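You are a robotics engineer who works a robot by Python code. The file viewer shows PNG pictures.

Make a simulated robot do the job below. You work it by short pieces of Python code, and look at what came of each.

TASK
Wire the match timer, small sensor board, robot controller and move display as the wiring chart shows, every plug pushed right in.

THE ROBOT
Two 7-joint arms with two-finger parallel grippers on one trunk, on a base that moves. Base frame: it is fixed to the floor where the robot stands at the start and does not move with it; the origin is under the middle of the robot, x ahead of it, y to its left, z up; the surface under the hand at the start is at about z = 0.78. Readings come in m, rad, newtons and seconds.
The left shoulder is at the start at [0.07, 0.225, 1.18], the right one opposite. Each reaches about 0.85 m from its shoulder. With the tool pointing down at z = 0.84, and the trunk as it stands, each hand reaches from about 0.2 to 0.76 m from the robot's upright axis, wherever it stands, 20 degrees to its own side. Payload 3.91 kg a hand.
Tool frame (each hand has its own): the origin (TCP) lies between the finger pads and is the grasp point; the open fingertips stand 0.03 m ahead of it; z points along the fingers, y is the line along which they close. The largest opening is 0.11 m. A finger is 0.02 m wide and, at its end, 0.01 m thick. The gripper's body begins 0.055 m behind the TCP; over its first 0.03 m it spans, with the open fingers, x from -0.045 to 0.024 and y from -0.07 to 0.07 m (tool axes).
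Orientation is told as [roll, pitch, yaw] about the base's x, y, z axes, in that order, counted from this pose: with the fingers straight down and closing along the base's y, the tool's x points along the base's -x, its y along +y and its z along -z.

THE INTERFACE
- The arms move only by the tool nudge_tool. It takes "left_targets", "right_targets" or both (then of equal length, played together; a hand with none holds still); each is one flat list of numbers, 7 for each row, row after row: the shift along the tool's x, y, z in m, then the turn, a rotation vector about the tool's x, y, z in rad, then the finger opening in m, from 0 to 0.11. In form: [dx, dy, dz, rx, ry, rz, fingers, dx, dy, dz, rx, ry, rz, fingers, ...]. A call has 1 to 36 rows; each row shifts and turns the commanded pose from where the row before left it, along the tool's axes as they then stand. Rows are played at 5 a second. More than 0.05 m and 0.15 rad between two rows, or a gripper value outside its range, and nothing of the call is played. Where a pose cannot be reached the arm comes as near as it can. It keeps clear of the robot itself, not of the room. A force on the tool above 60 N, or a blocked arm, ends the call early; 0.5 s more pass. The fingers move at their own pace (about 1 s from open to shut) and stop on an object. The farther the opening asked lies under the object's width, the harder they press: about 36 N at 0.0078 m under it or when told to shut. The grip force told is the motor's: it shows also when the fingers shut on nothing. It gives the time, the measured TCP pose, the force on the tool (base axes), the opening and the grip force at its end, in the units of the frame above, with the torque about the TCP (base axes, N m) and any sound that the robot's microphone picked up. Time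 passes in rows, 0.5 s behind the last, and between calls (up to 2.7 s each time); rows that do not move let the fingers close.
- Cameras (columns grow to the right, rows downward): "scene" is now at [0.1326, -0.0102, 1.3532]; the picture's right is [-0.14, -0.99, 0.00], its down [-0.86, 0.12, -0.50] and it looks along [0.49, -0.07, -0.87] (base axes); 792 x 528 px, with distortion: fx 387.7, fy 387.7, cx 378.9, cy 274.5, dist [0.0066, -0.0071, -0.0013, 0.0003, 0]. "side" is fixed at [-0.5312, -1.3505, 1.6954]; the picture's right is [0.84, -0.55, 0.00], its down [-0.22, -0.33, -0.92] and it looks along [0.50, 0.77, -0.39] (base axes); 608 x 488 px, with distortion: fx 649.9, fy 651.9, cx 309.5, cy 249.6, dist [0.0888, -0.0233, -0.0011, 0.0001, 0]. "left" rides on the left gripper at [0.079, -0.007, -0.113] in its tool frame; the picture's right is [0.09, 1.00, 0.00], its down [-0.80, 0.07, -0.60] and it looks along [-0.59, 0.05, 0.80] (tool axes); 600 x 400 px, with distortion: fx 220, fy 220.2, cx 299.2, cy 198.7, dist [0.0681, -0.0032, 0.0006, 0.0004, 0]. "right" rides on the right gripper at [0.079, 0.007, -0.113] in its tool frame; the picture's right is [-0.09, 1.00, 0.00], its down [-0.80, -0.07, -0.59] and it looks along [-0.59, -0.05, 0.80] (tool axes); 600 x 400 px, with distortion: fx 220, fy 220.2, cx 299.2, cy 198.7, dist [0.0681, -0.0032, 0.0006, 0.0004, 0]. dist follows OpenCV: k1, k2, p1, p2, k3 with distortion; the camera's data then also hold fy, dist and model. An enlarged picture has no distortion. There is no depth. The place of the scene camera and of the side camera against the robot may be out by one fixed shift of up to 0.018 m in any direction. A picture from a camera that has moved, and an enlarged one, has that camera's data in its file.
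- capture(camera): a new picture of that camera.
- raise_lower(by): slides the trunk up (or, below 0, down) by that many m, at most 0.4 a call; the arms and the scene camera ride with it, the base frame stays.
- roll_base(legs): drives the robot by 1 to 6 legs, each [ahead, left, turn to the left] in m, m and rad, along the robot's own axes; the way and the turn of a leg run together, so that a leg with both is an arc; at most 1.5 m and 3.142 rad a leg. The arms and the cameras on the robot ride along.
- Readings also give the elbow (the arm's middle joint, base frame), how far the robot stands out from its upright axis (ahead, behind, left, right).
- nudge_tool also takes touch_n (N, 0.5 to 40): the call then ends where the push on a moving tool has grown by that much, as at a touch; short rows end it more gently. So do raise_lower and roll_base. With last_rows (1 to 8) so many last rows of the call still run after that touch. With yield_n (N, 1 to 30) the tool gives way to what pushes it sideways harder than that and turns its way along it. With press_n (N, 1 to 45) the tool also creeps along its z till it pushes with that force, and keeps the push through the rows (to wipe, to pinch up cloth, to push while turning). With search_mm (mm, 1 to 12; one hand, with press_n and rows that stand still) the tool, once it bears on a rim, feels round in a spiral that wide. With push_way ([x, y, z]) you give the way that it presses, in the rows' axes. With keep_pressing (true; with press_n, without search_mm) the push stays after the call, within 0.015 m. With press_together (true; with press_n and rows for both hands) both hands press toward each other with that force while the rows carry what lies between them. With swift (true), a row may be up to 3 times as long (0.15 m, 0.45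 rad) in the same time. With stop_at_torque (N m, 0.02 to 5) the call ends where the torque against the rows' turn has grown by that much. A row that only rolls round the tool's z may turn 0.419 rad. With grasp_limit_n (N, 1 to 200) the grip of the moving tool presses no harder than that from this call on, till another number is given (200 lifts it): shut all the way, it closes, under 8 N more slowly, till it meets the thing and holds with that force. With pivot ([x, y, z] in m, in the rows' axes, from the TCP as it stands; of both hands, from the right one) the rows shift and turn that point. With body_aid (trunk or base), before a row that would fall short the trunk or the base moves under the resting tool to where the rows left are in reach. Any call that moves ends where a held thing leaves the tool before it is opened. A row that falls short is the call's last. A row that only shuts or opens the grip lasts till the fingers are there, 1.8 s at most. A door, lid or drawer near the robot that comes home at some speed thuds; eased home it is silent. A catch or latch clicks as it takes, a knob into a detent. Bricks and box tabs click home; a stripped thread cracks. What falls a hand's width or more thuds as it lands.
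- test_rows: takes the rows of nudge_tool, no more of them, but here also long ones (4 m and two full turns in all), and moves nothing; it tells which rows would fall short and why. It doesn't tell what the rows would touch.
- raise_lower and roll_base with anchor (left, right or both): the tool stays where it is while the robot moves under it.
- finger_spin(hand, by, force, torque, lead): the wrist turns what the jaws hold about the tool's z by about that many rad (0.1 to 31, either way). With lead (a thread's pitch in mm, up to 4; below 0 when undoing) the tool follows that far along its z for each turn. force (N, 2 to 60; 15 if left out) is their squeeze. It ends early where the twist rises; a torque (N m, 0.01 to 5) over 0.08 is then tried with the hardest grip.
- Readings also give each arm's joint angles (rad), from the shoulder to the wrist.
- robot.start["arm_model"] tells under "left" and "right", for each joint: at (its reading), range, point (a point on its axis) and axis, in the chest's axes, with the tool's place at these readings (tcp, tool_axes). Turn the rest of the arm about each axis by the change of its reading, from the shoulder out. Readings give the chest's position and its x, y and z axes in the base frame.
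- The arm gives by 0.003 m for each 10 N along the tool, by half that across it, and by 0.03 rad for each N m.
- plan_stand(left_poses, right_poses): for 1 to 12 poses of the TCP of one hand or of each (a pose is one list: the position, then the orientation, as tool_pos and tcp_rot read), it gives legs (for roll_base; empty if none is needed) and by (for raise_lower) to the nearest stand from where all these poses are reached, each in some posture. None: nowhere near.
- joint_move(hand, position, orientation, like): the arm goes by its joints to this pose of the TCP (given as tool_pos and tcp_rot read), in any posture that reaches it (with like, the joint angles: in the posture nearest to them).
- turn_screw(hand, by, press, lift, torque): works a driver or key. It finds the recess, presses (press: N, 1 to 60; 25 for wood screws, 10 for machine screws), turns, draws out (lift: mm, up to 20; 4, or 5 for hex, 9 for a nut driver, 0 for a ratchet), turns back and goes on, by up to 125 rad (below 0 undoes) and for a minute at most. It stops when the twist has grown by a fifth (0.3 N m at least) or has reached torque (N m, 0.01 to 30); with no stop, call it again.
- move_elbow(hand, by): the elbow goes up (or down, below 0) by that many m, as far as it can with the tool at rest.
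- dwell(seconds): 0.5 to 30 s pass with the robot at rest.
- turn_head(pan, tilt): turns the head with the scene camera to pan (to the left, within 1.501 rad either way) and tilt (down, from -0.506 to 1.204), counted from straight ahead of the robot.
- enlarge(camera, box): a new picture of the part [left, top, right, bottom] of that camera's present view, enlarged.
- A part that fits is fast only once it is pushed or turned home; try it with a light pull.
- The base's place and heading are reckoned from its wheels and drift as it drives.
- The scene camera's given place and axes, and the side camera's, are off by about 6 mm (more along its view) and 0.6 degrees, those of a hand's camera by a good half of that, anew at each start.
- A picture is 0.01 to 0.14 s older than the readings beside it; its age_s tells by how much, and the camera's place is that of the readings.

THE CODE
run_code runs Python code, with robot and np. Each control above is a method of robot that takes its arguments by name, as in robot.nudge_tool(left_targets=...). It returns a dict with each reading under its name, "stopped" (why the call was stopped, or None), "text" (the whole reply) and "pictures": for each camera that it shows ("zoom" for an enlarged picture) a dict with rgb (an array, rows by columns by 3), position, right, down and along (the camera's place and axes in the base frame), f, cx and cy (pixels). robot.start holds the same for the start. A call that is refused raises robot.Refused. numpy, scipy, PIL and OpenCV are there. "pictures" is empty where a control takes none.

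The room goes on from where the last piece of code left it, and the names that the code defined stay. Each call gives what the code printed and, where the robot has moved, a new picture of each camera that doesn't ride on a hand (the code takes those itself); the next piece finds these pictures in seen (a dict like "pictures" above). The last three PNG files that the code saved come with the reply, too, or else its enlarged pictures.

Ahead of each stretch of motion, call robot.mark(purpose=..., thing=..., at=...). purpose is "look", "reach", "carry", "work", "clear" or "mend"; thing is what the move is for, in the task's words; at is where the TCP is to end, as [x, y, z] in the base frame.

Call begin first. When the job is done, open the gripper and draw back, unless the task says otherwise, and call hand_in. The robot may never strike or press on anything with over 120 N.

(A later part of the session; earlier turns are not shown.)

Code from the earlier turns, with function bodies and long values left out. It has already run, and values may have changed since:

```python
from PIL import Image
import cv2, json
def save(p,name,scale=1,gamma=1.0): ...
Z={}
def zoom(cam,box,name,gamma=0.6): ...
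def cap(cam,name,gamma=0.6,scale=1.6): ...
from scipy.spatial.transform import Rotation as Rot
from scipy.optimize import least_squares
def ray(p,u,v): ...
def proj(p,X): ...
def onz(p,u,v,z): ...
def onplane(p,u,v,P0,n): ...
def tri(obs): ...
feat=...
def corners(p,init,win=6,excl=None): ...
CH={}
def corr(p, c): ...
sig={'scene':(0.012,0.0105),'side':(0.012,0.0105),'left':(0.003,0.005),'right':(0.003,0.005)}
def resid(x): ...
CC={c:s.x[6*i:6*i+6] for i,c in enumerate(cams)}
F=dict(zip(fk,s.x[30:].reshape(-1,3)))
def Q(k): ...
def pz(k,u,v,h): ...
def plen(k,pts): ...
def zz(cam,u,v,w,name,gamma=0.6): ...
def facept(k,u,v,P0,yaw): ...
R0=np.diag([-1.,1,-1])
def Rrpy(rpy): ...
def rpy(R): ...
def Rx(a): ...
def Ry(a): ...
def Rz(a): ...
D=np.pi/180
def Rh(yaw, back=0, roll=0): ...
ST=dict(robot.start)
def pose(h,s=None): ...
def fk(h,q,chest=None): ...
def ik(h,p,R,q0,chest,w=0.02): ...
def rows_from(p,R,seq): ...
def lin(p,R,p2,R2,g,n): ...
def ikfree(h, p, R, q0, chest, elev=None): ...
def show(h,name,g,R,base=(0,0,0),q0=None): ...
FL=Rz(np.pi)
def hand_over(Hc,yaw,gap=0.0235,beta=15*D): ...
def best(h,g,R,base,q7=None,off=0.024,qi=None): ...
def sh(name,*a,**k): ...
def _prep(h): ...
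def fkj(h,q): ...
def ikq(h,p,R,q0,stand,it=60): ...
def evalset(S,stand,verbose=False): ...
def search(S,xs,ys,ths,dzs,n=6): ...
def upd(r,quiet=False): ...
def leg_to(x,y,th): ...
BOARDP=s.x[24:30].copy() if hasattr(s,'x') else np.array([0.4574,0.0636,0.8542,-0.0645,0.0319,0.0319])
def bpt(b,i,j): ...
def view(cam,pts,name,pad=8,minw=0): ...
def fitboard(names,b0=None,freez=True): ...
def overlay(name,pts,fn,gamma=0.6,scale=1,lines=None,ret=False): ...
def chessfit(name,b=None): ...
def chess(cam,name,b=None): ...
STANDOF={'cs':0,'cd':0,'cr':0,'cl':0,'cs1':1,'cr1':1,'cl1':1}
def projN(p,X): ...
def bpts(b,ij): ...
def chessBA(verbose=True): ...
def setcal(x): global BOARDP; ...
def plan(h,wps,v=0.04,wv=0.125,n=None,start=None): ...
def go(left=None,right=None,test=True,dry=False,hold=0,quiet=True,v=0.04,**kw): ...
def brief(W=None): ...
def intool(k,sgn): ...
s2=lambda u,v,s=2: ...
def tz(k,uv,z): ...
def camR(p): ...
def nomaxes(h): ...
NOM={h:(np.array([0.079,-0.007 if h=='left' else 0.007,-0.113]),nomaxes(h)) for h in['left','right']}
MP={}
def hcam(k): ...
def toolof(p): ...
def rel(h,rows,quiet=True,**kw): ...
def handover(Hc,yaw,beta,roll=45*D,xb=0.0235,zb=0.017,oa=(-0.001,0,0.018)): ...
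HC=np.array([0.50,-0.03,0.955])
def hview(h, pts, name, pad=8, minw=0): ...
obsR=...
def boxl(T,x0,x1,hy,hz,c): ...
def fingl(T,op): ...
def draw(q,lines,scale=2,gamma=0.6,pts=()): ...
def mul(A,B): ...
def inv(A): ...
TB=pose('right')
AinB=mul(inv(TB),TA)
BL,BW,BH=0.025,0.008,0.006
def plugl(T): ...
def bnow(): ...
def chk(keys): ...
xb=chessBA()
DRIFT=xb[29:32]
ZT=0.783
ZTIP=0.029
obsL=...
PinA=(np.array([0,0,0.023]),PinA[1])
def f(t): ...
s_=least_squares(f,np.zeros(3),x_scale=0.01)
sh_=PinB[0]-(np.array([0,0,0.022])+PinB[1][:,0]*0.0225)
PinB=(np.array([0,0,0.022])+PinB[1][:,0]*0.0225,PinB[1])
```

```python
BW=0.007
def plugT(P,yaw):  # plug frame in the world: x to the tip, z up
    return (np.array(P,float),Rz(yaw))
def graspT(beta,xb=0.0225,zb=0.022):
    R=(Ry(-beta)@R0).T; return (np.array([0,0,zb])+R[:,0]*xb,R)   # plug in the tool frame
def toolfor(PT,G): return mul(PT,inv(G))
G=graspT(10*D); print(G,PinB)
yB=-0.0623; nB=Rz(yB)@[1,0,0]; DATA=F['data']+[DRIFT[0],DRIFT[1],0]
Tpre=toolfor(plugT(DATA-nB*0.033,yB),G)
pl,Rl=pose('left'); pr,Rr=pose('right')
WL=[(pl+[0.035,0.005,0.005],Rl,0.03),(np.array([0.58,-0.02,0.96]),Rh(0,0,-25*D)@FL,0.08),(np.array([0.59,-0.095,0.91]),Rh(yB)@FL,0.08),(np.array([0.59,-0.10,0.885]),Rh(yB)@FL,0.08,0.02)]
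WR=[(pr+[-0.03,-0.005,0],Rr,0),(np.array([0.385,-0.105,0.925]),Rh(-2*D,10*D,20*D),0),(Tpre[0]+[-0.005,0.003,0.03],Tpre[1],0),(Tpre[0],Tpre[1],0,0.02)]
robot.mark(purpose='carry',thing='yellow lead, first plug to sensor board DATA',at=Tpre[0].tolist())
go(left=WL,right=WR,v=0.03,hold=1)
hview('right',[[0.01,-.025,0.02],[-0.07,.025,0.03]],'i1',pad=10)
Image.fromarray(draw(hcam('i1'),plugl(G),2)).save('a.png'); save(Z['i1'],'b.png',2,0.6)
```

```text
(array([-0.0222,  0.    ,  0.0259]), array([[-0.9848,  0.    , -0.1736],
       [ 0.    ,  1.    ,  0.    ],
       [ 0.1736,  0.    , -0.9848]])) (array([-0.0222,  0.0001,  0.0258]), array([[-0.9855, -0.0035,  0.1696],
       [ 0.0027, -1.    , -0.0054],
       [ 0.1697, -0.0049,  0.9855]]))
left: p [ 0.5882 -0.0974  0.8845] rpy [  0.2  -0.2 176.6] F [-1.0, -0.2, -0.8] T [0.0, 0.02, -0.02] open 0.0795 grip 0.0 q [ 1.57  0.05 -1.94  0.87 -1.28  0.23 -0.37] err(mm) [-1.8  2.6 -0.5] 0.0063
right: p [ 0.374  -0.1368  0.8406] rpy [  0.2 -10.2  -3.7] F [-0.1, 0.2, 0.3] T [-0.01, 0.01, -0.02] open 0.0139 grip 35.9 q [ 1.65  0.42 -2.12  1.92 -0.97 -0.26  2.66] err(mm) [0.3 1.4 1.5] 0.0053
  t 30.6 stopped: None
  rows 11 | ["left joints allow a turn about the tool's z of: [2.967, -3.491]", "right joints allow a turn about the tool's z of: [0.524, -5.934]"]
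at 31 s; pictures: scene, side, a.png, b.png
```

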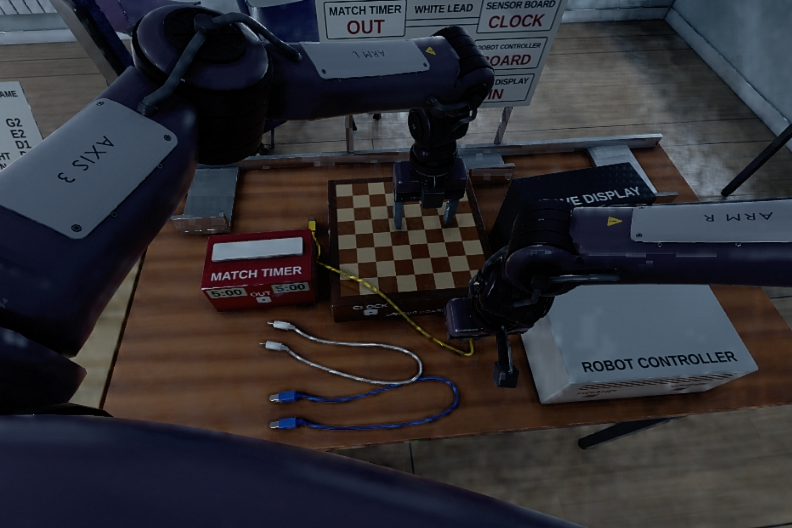

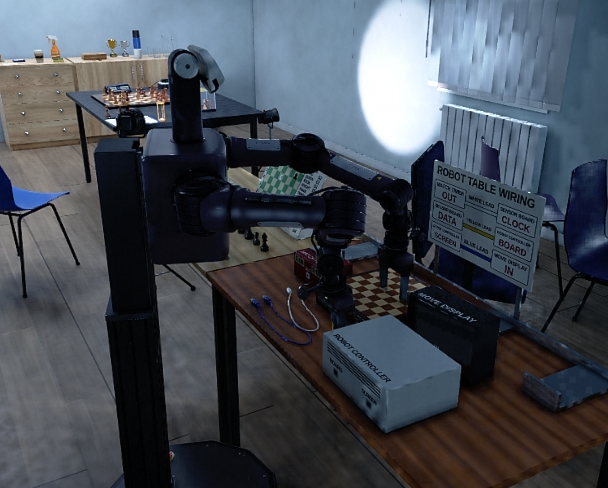

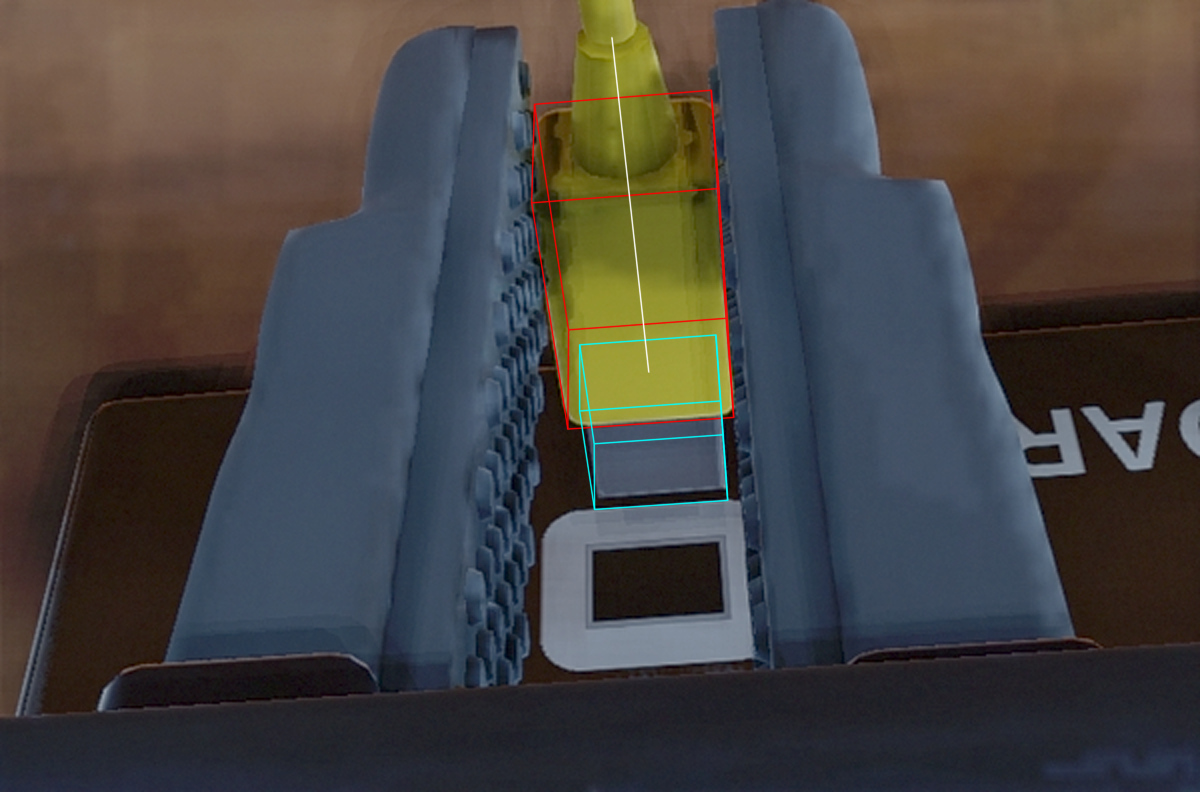

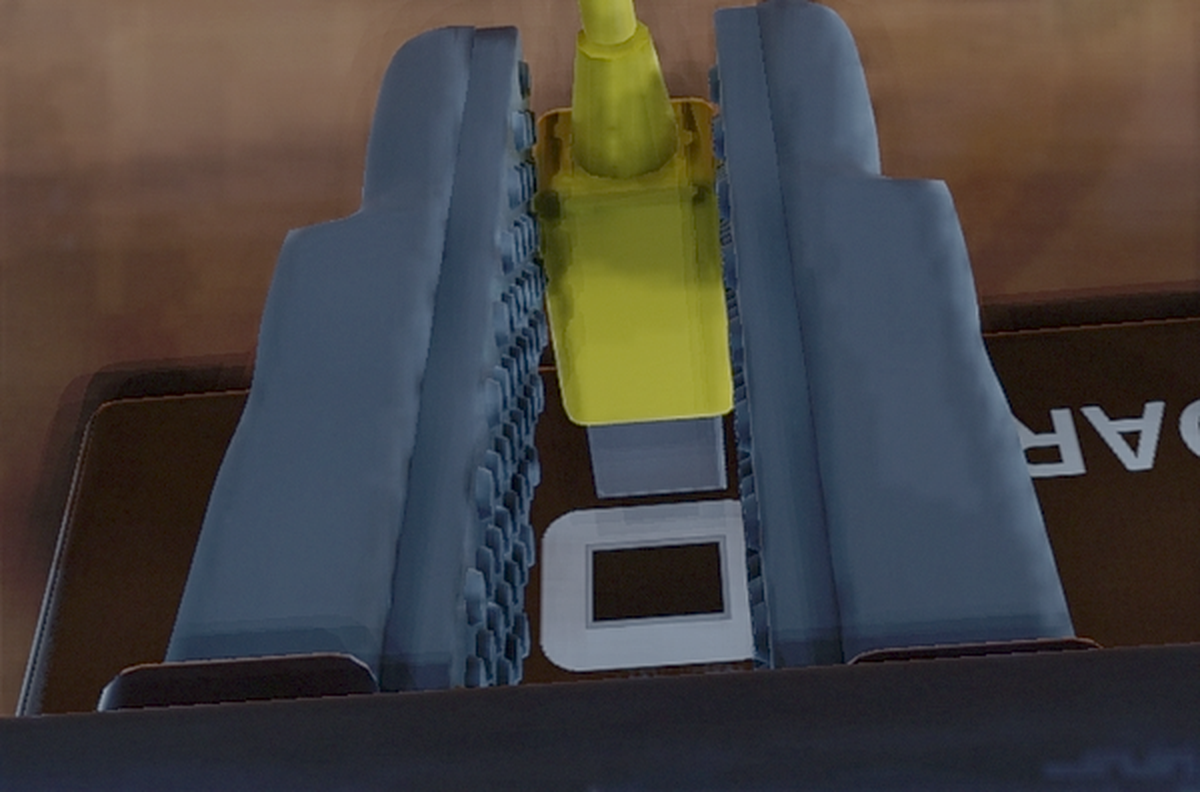

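```python
def inplug(k,G):
    q=dict(hcam(k)); Gi=inv(G); q['position']=Gi[0]+Gi[1]@q['position']
    for a in['right','down','along']: q[a]=Gi[1]@q[a]
    return q
q=inplug('i1',G)
sock=[s2(*uv) for uv in[(593,551),(720,543),(723,611),(594,620)]]
for d in[0.031,0.033,0.035]:
    P=np.array([onplane(q,*uv,[d,0,0],[1,0,0]) for uv in sock]); print(d,'centre',1000*P.mean(0),'w',1000*(P[1,1]-P[0,1]+P[2,1]-P[3,1])/2,'h',1000*(P[2,2]+P[3,2]-P[0,2]-P[1,2])/2)
print('metal top edge',[1000*onplane(q,*s2(*uv),[0,0,0.004],[0,0,1]) for uv in[(599,497),(725,488),(589,426),(722,418)]])
TP=mul(pose('right'),G); print('plug world',TP[0],Rot.from_matrix(TP[1]).as_euler('xyz')/D,'socket by map',inv(TP)[0]+inv(TP)[1]@DATA)
print('bottom edge',[1000*onplane(q,*s2(*uv),[0,0,ZT-TP[0][2]],[0,0,1]) for uv in[(110,403),(245,392),(545,370),(990,334),(1195,319)]])
view('scene',[[0.6,0.07,0.79],[0.72,0.16,0.81]],'y2',pad=8); save(Z['y2'],'a.png',1,0.5)
```

```text
0.031 centre [31.     -1.4466 -1.4873] w 12.70158144524495 h 8.56462938337612
0.033 centre [33.     -1.549  -3.0551] w 12.876150792782378 h 8.682340848661083
0.035 centre [35.     -1.6514 -4.6229] w 13.050720140319806 h 8.800052313946024
metal top edge [array([11.3993, -5.3996,  4.    ]), array([11.3469,  5.8838,  4.    ]), array([ 2.0163, -5.3593,  4.    ]), array([2.1865, 6.0577, 4.    ])]
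plug world [ 0.4003 -0.1384  0.819 ] [ 0.2256 -0.1987 -3.6271] socket by map [ 0.0327 -0.0015 -0.0017]
bottom edge [array([ 35.4097, -64.0665, -36.0258]), array([ 35.2011, -48.2303, -36.0258]), array([ 35.1375, -13.593 , -36.0258]), array([ 34.511 ,  36.6699, -36.0258]), array([ 34.4776,  59.3729, -36.0258])]
at 31 s; pictures: a.png
```

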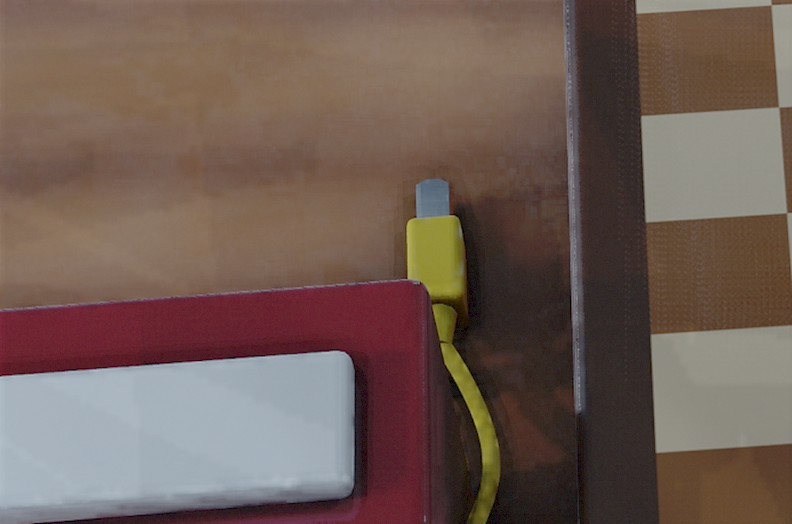

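```python
robot.mark(purpose='work',thing='sensor board (hold it still)',at=[0.588,-0.097,0.877])
r=rel('left',[[0,0,0.005,0,0,0,0.08],[0,0,0,0,0,0,0.08],[0,0,0,0,0,0,0.08]],press_n=18,keep_pressing=True)
def pv(v,G): return G[1]@np.array(v,float)
def prow(v,G,g=0.0,rv=(0,0,0)): return list(pv(v,G))+list(pv(rv,G))+[g]
robot.mark(purpose='work',thing='yellow lead, first plug into DATA',at=toolfor(plugT(DATA,yB),G)[0].tolist())
r=rel('right',[prow([0.010,-0.0018,-0.0022],G),prow([0.007,0,0],G)])
hview('right',[[0.0,-.02,0.02],[-0.055,.02,0.03]],'i2',pad=8); save(Z['i2'],'a.png',2,0.6)
```

```text
left: p [ 0.588  -0.1001  0.8765] rpy [  0.    0.  176.6] F [-4.6, 3.2, 19.2] T [0.09, 0.01, -0.01] open 0.0795 grip 0.0 q [ 1.55  0.03 -1.96  0.82 -1.26  0.24 -0.39]
right: p [ 0.3722 -0.1362  0.8419] rpy [  0.1 -10.3  -3.8] F [0.9, 0.0, 0.4] T [0.01, -0.02, 0.02] open 0.0139 grip 35.5 q [ 1.64  0.42 -2.12  1.91 -0.97 -0.26  2.65]
  t 31.6 stopped: None
  | ["left joints allow a turn about the tool's z of: [2.967, -3.491]"]
left: p [ 0.5881 -0.1001  0.8765] rpy [  0.   -0.1 176.6] F [-4.5, 3.5, 19.2] T [0.07, 0.02, 0.0] open 0.0795 grip 0.0 q [ 1.55  0.03 -1.96  0.82 -1.27  0.24 -0.39]
right: p [ 0.3908 -0.1388  0.8378] rpy [  0.1 -10.3  -3.8] F [-0.2, -0.4, -0.4] T [-0.01, 0.0, -0.02] open 0.0139 grip 36.0 q [ 1.63  0.4  -2.11  1.84 -0.96 -0.23  2.61]
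  t 33.0 stopped: None
  | ["right joints allow a turn about the tool's z of: [0.524, -5.76]"]
at 33 s; pictures: scene, side, a.png
```

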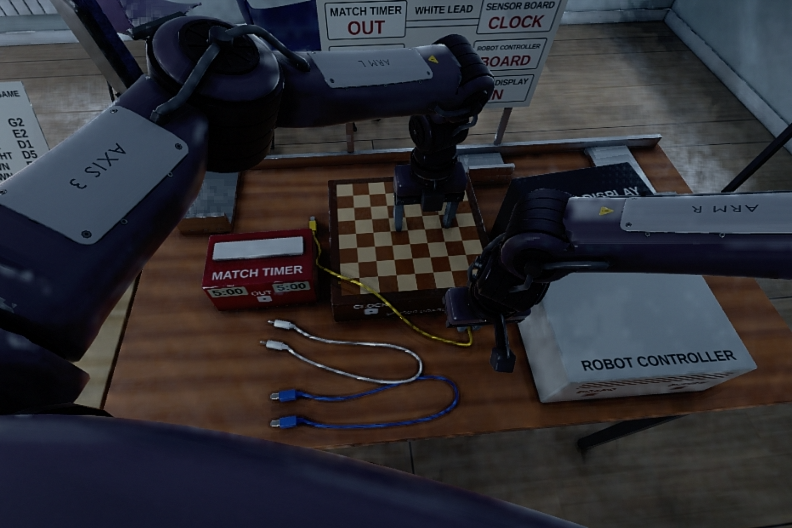

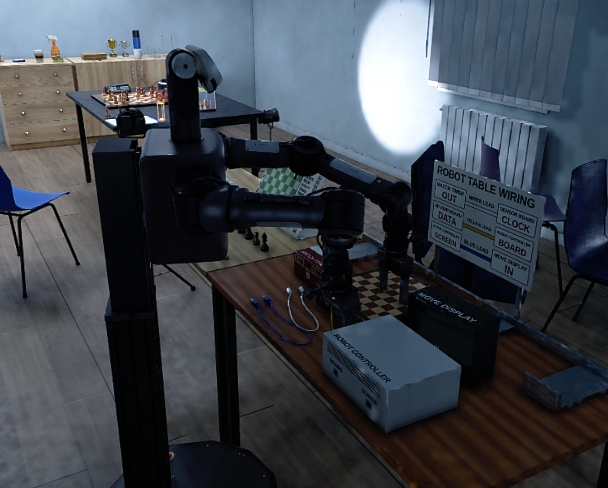

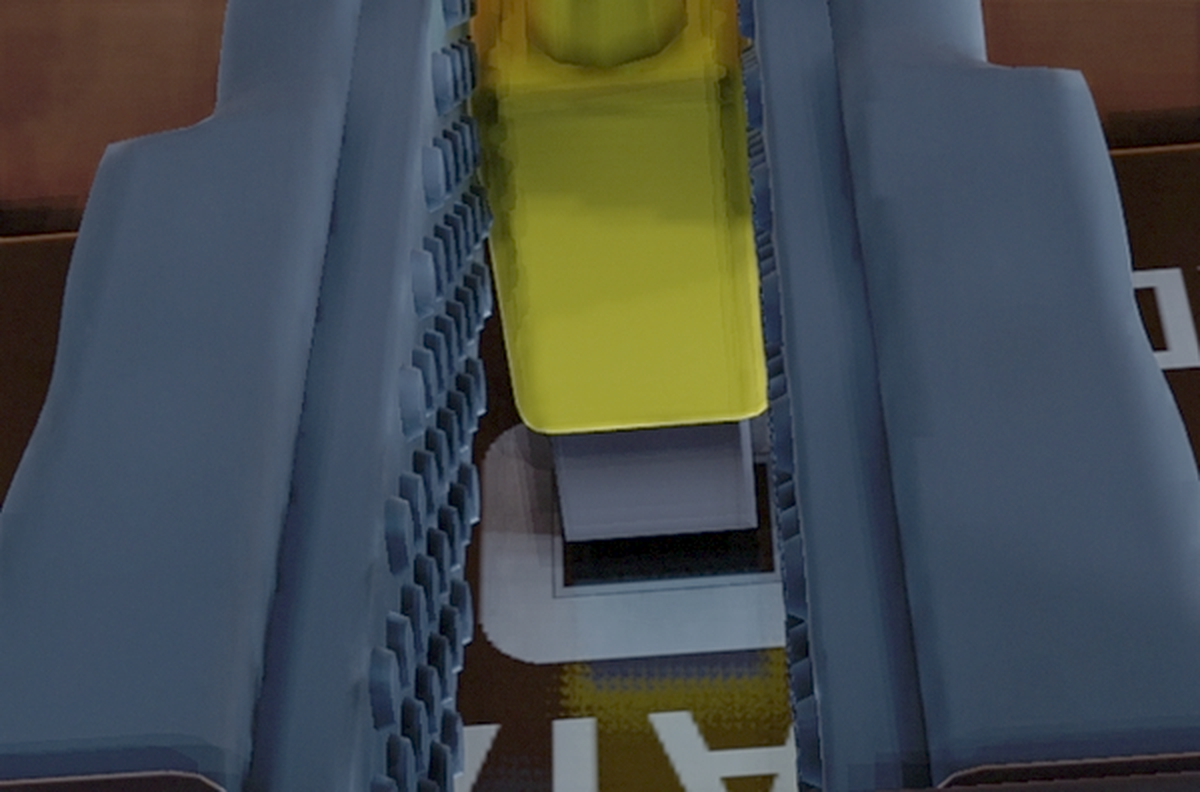

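```python
q=inplug('i2',G)
print('metal',[1000*onplane(q,*s2(*uv),[0,0,0.004],[0,0,1]) for uv in[(565,541),(757,526)]])
for d in[0.0145,0.0155,0.0165]:
    print(d,[1000*onplane(q,*s2(*uv),[d,0,0],[1,0,0]) for uv in[(564,587),(775,571)]])
print(mul(pose('right'),G)[0],toolof(Z['i1'])[0],toolof(Z['i2'])[0])
```

```text
metal [array([11.5485, -5.575 ,  4.    ]), array([11.376 ,  6.0318,  4.    ])]
0.0145 [array([14.5   , -5.9286,  5.132 ]), array([14.5   ,  6.9258,  4.9935])]
0.0155 [array([15.5   , -6.0211,  4.2992]), array([15.5   ,  6.9329,  4.1595])]
0.0165 [array([16.5   , -6.1136,  3.4663]), array([16.5   ,  6.9401,  3.3256])]
[ 0.4172 -0.1405  0.8163] [ 0.3747 -0.1369  0.8419] [ 0.3917 -0.1407  0.8381]
at 33 s; pictures: none, as the robot has not moved
```

```python
p_before=mul(pose('right'),G)[0]
r=rel('right',[prow([0.002,0.0002,0],G)]+[prow([0.002,0,0],G)]*9,touch_n=14)
print('went',Rz(yB).T@(mul(pose('right'),G)[0]-p_before))
hview('right',[[0.0,-.02,0.02],[-0.045,.02,0.03]],'i3',pad=8); Image.fromarray(draw(hcam('i3'),plugl(G),1.5)).save('a.png')
```

```text
left: p [ 0.5881 -0.1001  0.8765] rpy [  0.   -0.1 176.6] F [-4.4, 2.7, 18.7] T [0.05, 0.0, 0.02] open 0.0795 grip 0.0 q [ 1.55  0.03 -1.96  0.82 -1.27  0.24 -0.39]
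right: p [ 0.4012 -0.1409  0.8391] rpy [  0.3 -10.   -3.4] F [1.3, 0.3, 2.2] T [0.01, -0.07, 0.01] open 0.0139 grip 36.1 q [ 1.63  0.39 -2.1   1.8  -0.97 -0.2   2.58]
  t 35.3 stopped: stopped in row 9 (right hand): the force on the tool changed by as much as was asked; the commanded pose now lies on the row's line, as far along as the tool got
  | ["right joints allow a turn about the tool's z of: [0.524, -5.76]", "stopped in row 9 (right hand): the force on the tool changed by as much as was asked; the commanded pose now lies on the row's line, as far along as the tool got"]
went [ 0.0104 -0.0012  0.0011]
at 35 s; pictures: scene, side, a.png
```

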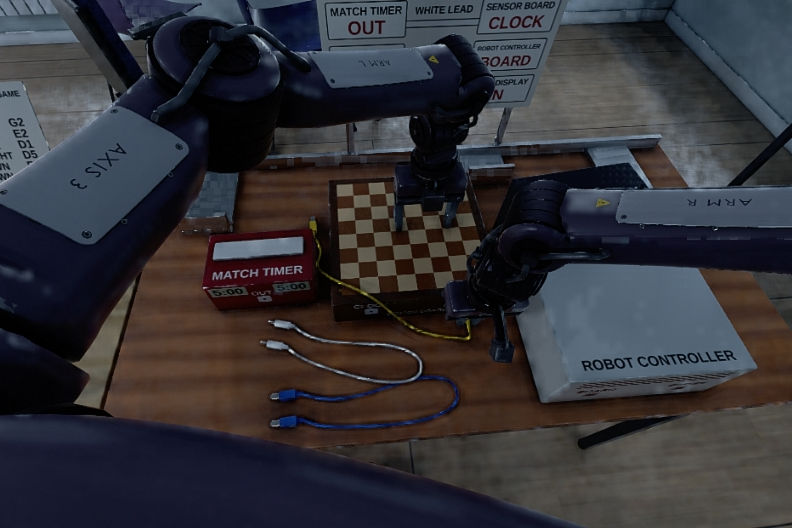

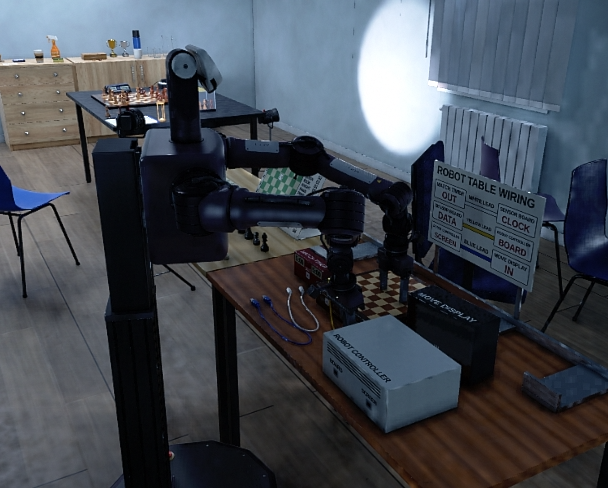

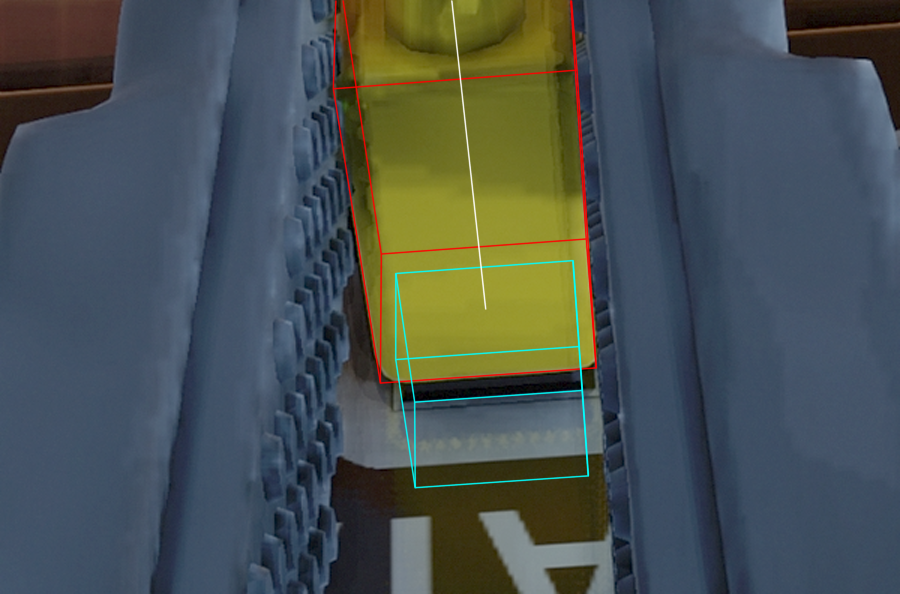

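```python
p_before=mul(pose('right'),G)[0]
r=rel('right',[prow([0,0,0],G)]*8,press_n=22,push_way=pv([1,0,0],G).tolist())
print('went',Rz(yB).T@(mul(pose('right'),G)[0]-p_before))
hview('right',[[0.0,-.02,0.02],[-0.045,.02,0.03]],'i4',pad=8); Image.fromarray(draw(hcam('i4'),plugl(G),1.5)).save('a.png')
view('scene',[DATA+[-0.05,0.03,0],DATA+[0.01,-0.03,0]],'i5',pad=8); save(Z['i5'],'b.png',1,0.5)
```

```text
left: p [ 0.588  -0.1001  0.8765] rpy [  0.    0.1 176.6] F [1.3, -0.1, 17.2] T [0.12, 0.11, -0.07] open 0.0795 grip 0.0 q [ 1.54  0.02 -1.96  0.79 -1.26  0.25 -0.4 ]
right: p [ 0.4052 -0.14    0.84  ] rpy [ 0.3 -9.  -3.4] F [-22.6, 1.7, 9.4] T [0.03, 0.32, 0.0] open 0.0139 grip 35.6 q [ 1.62  0.37 -2.09  1.76 -0.99 -0.17  2.57]
  t 37.1 stopped: None
  | ["right joints allow a turn about the tool's z of: [0.524, -5.76]", 'heard: snap']
went [0.0036 0.0011 0.0005]
at 37 s; pictures: scene, side, a.png, b.png
```

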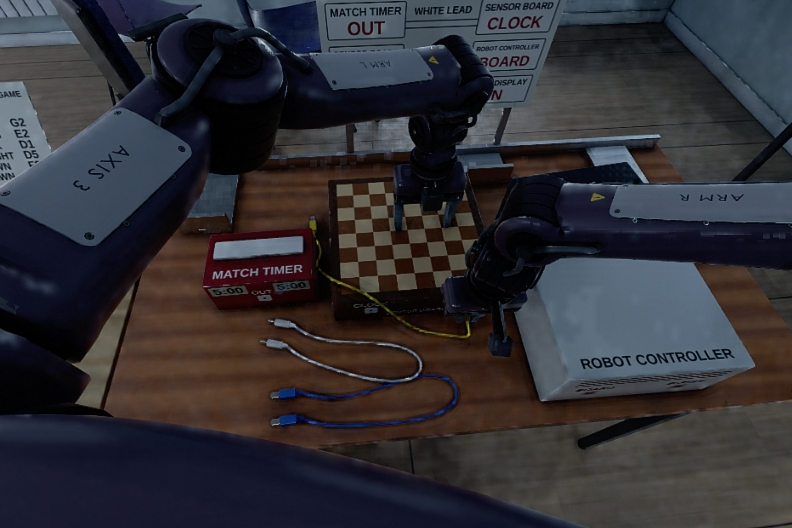

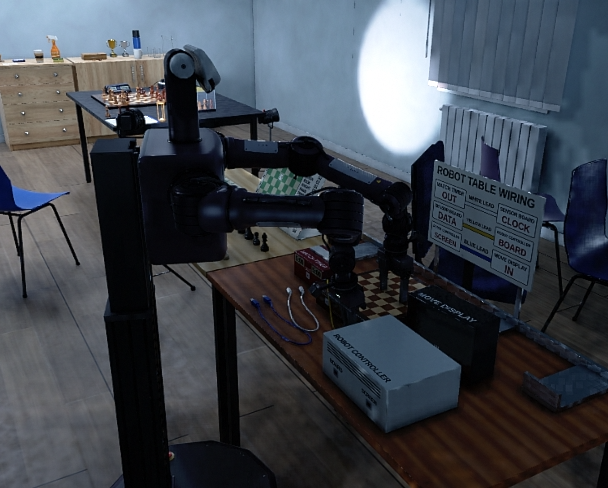

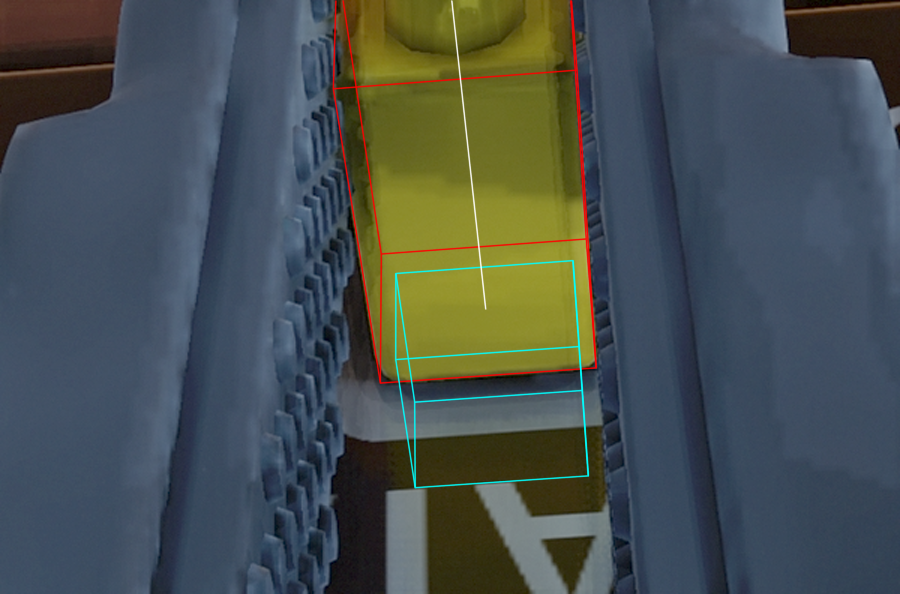

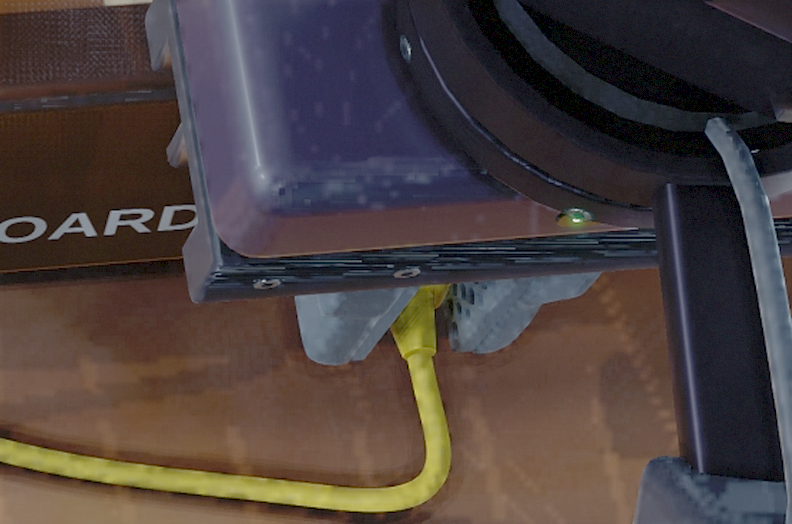

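```python
def gap(k,G,uv,ztop=0.0103):
    return 1000*onplane(inplug(k,G),*uv,[0,0,ztop],[0,0,1])
print('plate top in i1',1000*onplane(inplug('i1',G),*s2(660,665),[0.0325,0,0],[1,0,0]),'socket centre z about -2.65')
print('face at',gap('i3',G,s2(490,461,1.5)),gap('i4',G,s2(490,433,1.5)))
p_before=mul(pose('right'),G)[0]
r=rel('right',[prow([0,0,0],G)]*5,press_n=4,push_way=pv([-1,0,0],G).tolist())
print('went',Rz(yB).T@(mul(pose('right'),G)[0]-p_before))
hview('right',[[0.0,-.02,0.02],[-0.045,.02,0.03]],'i6',pad=8); Image.fromarray(draw(hcam('i6'),plugl(G),1.5)).save('a.png')
```

```text
plate top in i1 [32.5    -1.5594  7.5828] socket centre z about -2.65
face at [ 3.5166 -0.2191 10.3   ] [ 0.8039 -0.0144 10.3   ]
left: p [ 0.5881 -0.1001  0.8765] rpy [  0.   -0.1 176.6] F [-2.9, 2.2, 15.6] T [0.07, -0.04, 0.03] open 0.0795 grip 0.0 q [ 1.55  0.03 -1.95  0.83 -1.27  0.24 -0.38]
right: p [ 0.4033 -0.141   0.8384] rpy [  0.5 -10.9  -3.6] F [6.2, 2.1, 1.3] T [0.04, -0.13, 0.06] open 0.0139 grip 36.2 q [ 1.62  0.4  -2.09  1.8  -0.97 -0.23  2.58]
  t 38.5 stopped: None
  | ["right joints allow a turn about the tool's z of: [0.524, -5.76]"]
went [-0.0011 -0.0011 -0.0007]
at 39 s; pictures: scene, side, a.png
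```

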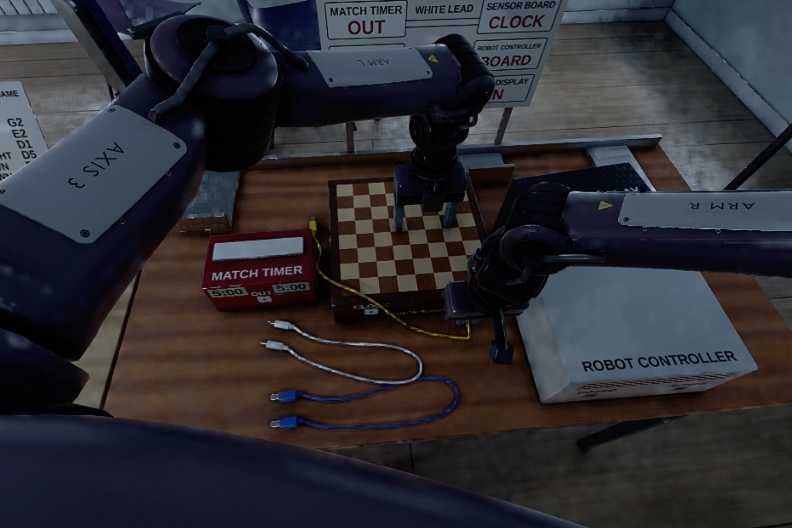

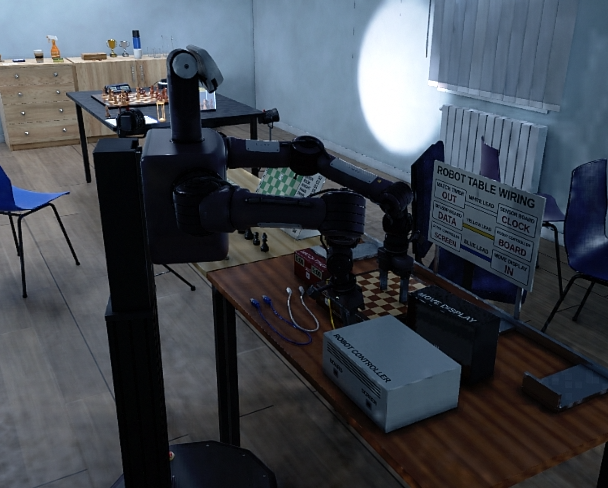

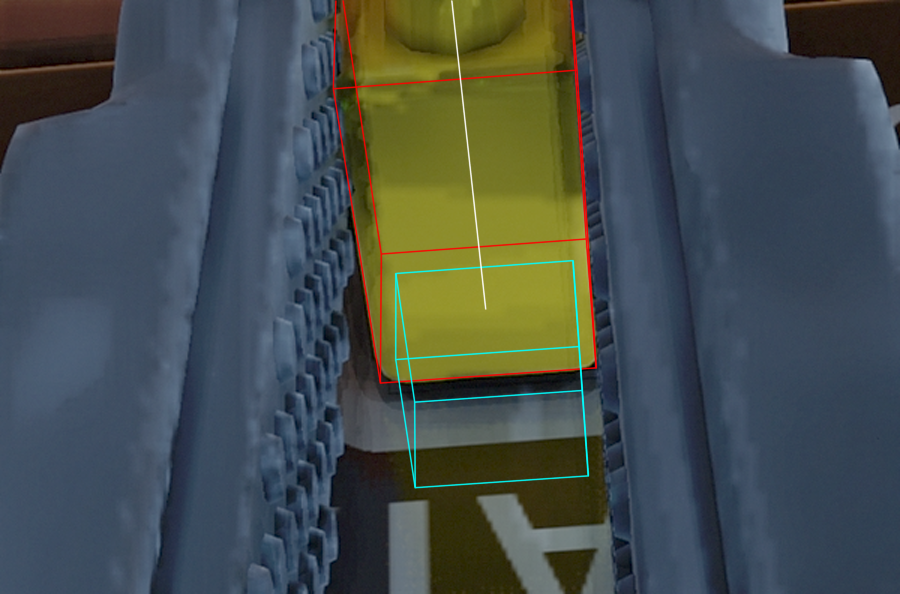

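```python
r=rel('right',[prow([0,0,0],G)]*4,press_n=3,push_way=pv([1,0,0],G).tolist())
hview('right',[[0.0,-.02,0.02],[-0.045,.02,0.03]],'i7',pad=8)
Image.fromarray(np.hstack([draw(hcam(k),[],2)[380:760,400:900] for k in['i4','i6','i7']])).save('a.png')
```

```text
left: p [ 0.5881 -0.1001  0.8765] rpy [  0.    0.  176.6] F [-2.4, 1.3, 18.3] T [0.1, 0.05, 0.04] open 0.0795 grip 0.0 q [ 1.54  0.03 -1.96  0.81 -1.26  0.24 -0.39]
right: p [ 0.4036 -0.141   0.8388] rpy [  0.2 -10.3  -3.8] F [-3.6, 0.5, 4.5] T [-0.02, 0.0, 0.01] open 0.0139 grip 35.5 q [ 1.62  0.39 -2.08  1.78 -0.98 -0.21  2.58]
  t 39.7 stopped: None
  | ["right joints allow a turn about the tool's z of: [0.524, -5.76]"]
at 40 s; pictures: scene, side, a.png
```

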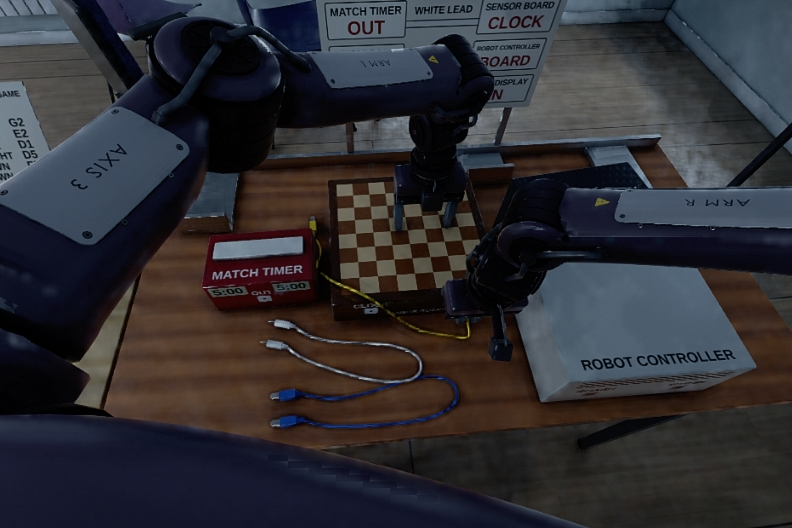

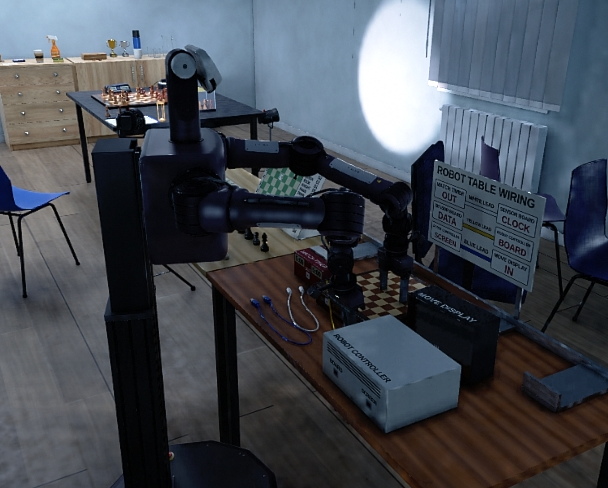

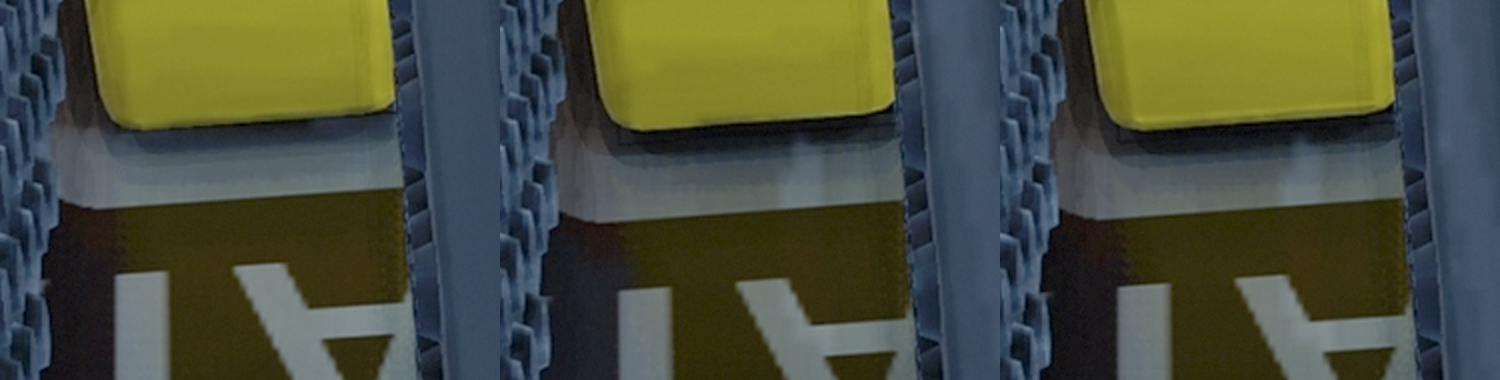

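```python
view('scene',[[0.62,0.07,0.79],[0.71,0.14,0.81]],'y2',pad=5); save(Z['y2'],'a.png',1.5,0.5)
view('side',[[0.62,0.07,0.79],[0.71,0.14,0.81]],'y2s',pad=10); save(Z['y2s'],'b.png',1,0.5)
```

```text
at 40 s; pictures: a.png, b.png
```

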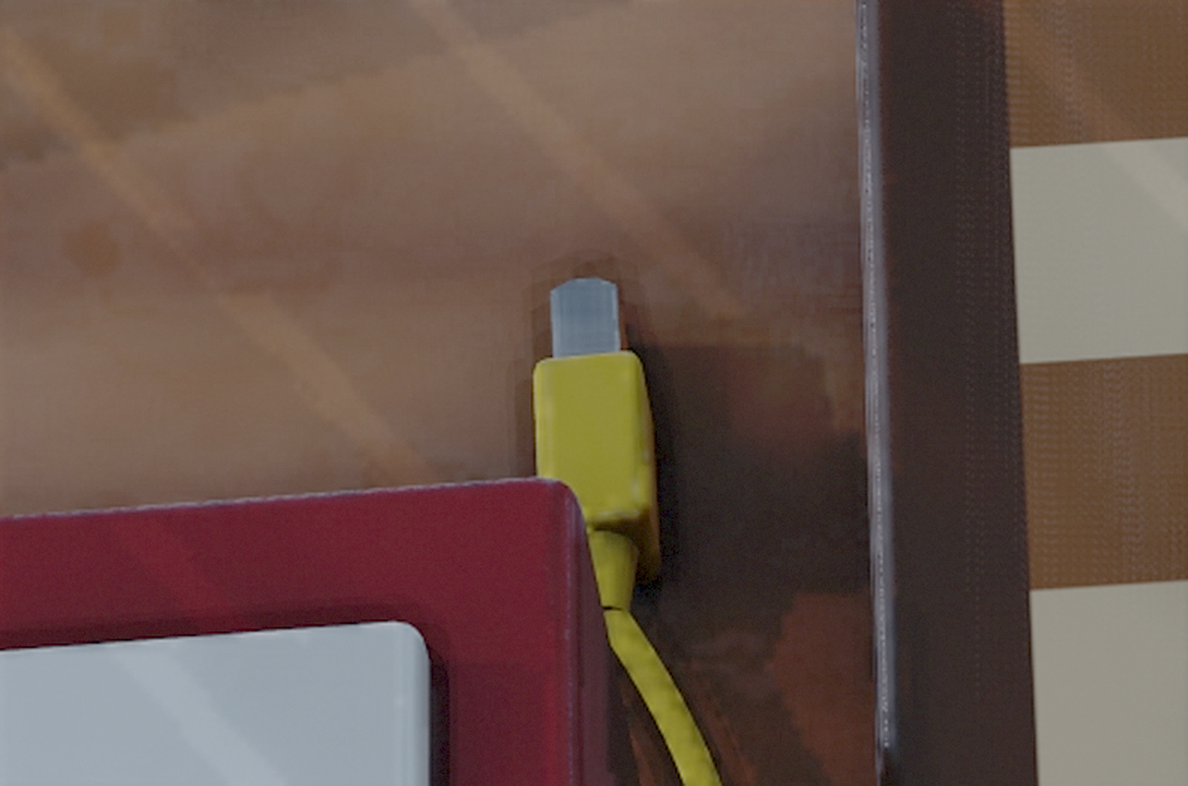

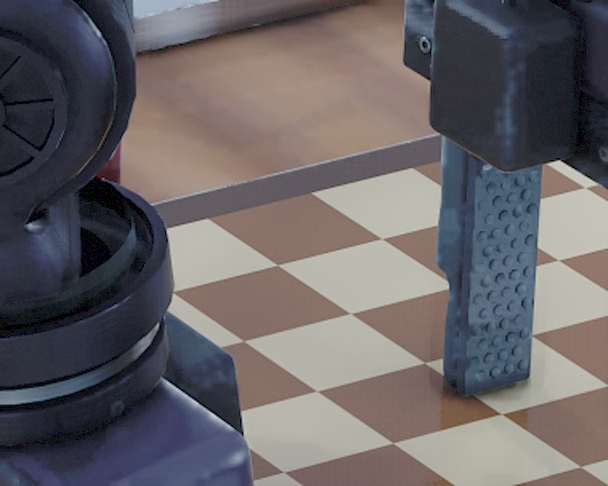

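```python
q=Q('y2'); P=[onz(q,*s2(*uv,1.5),ZT+h) for uv,h in[((551,291),.013),((616,285),.013),((585,355),.014),((597,528),.014),((583,279),.013)]]
print(np.array(P),np.linalg.norm(P[0]-P[1]))
d=P[4]-P[3]; yY2=np.arctan2(d[1],d[0]); print(yY2/D)
frontY2=np.array([P[2][0],P[2][1],ZT]); Rg=Rh(yY2)@FL
pre=frontY2+[0,0,ZTIP+0.05]
pl,Rl=pose('left'); pr,Rr=pose('right')
robot.mark(purpose='clear',thing='yellow lead, first plug',at=(pr+[-0.02,0,0.1]).tolist())
r=rel('right',[[0,0,0,0,0,0,0.036]])
HC2=np.array([0.50,-0.03,0.955]); pA,RA,pB,RB=handover(HC2,0,15*D,xb=0.0225,zb=0.022,oa=(0,0,0.023))
WL=[(pl+[0,0,0.03],Rl,0.034,0.025),(np.array([0.63,0.0,0.935]),Rh(0)@FL,0.034),(pre+[-0.003,-0.008,0.045],Rg,0.034),(pre,Rg,0.034,0.025)]
WR=[(pr-Rr[:,2]*0.05,Rr,0.036,0.025),(np.array([0.41,-0.14,0.98]),Rh(0,13*D,20*D),0.036),(pB-RB[:,2]*0.12,RB,0.036)]
robot.mark(purpose='reach',thing='yellow lead, second plug',at=(pre-[0,0,0.048]).tolist())
go(left=WL,right=WR,v=0.04,hold=1)
hview('left',[[0.02,-.022,0.075],[-0.04,.022,0.06],[0,0,0.03]],'y3',pad=8); save(Z['y3'],'a.png',2,0.6)
view('scene',[DATA+[-0.05,0.03,0],DATA+[0.01,-0.03,0]],'i8',pad=8); save(Z['i8'],'b.png',1,0.5)
```

```text
[[0.686  0.1093 0.796 ]
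 [0.6858 0.1015 0.796 ]
 [0.6744 0.1058 0.797 ]
 [0.6475 0.106  0.797 ]
 [0.6873 0.1054 0.796 ]] 0.00786934401488873
-0.9529454497705963
left: p [ 0.5881 -0.1001  0.8765] rpy [  0.   -0.1 176.6] F [-4.4, 4.1, 18.3] T [0.09, 0.03, 0.01] open 0.0795 grip 0.1 q [ 1.55  0.03 -1.95  0.82 -1.27  0.24 -0.39]
right: p [ 0.4047 -0.1411  0.8397] rpy [  0.5 -10.1  -3.8] F [-0.6, 0.2, -0.4] T [0.0, -0.02, 0.02] open 0.0357 grip 0.0 q [ 1.62  0.39 -2.08  1.78 -0.98 -0.21  2.58]
  t 41.1 stopped: None
  | ["right joints allow a turn about the tool's z of: [0.524, -5.76]"]
left: p [0.6737 0.1055 0.8555] rpy [  0.    0.1 179.1] F [0.0, -0.8, 0.8] T [-0.03, 0.04, -0.01] open 0.0342 grip 0.2 q [ 1.61  0.52 -2.12  1.08 -1.11  0.27 -0.57] err(mm) [-0.7 -0.3 -6.5] 0.0014
right: p [ 0.4421 -0.1256  1.0496] rpy [ 45.4 -10.7 -10.5] F [-0.5, -0.3, 0.2] T [0.02, 0.01, 0.02] open 0.0357 grip 0.1 q [ 1.7   0.86 -1.72  1.88 -0.76  0.47  2.48] err(mm) [ 1.4  1.4 -2.4] 0.0103
  t 44.7 stopped: None
  rows 11 | ["left joints allow a turn about the tool's z of: [2.618, -3.84]", "right joints allow a turn about the tool's z of: [0.524, -5.76]"]
at 45 s; pictures: scene, side, a.png, b.png
```

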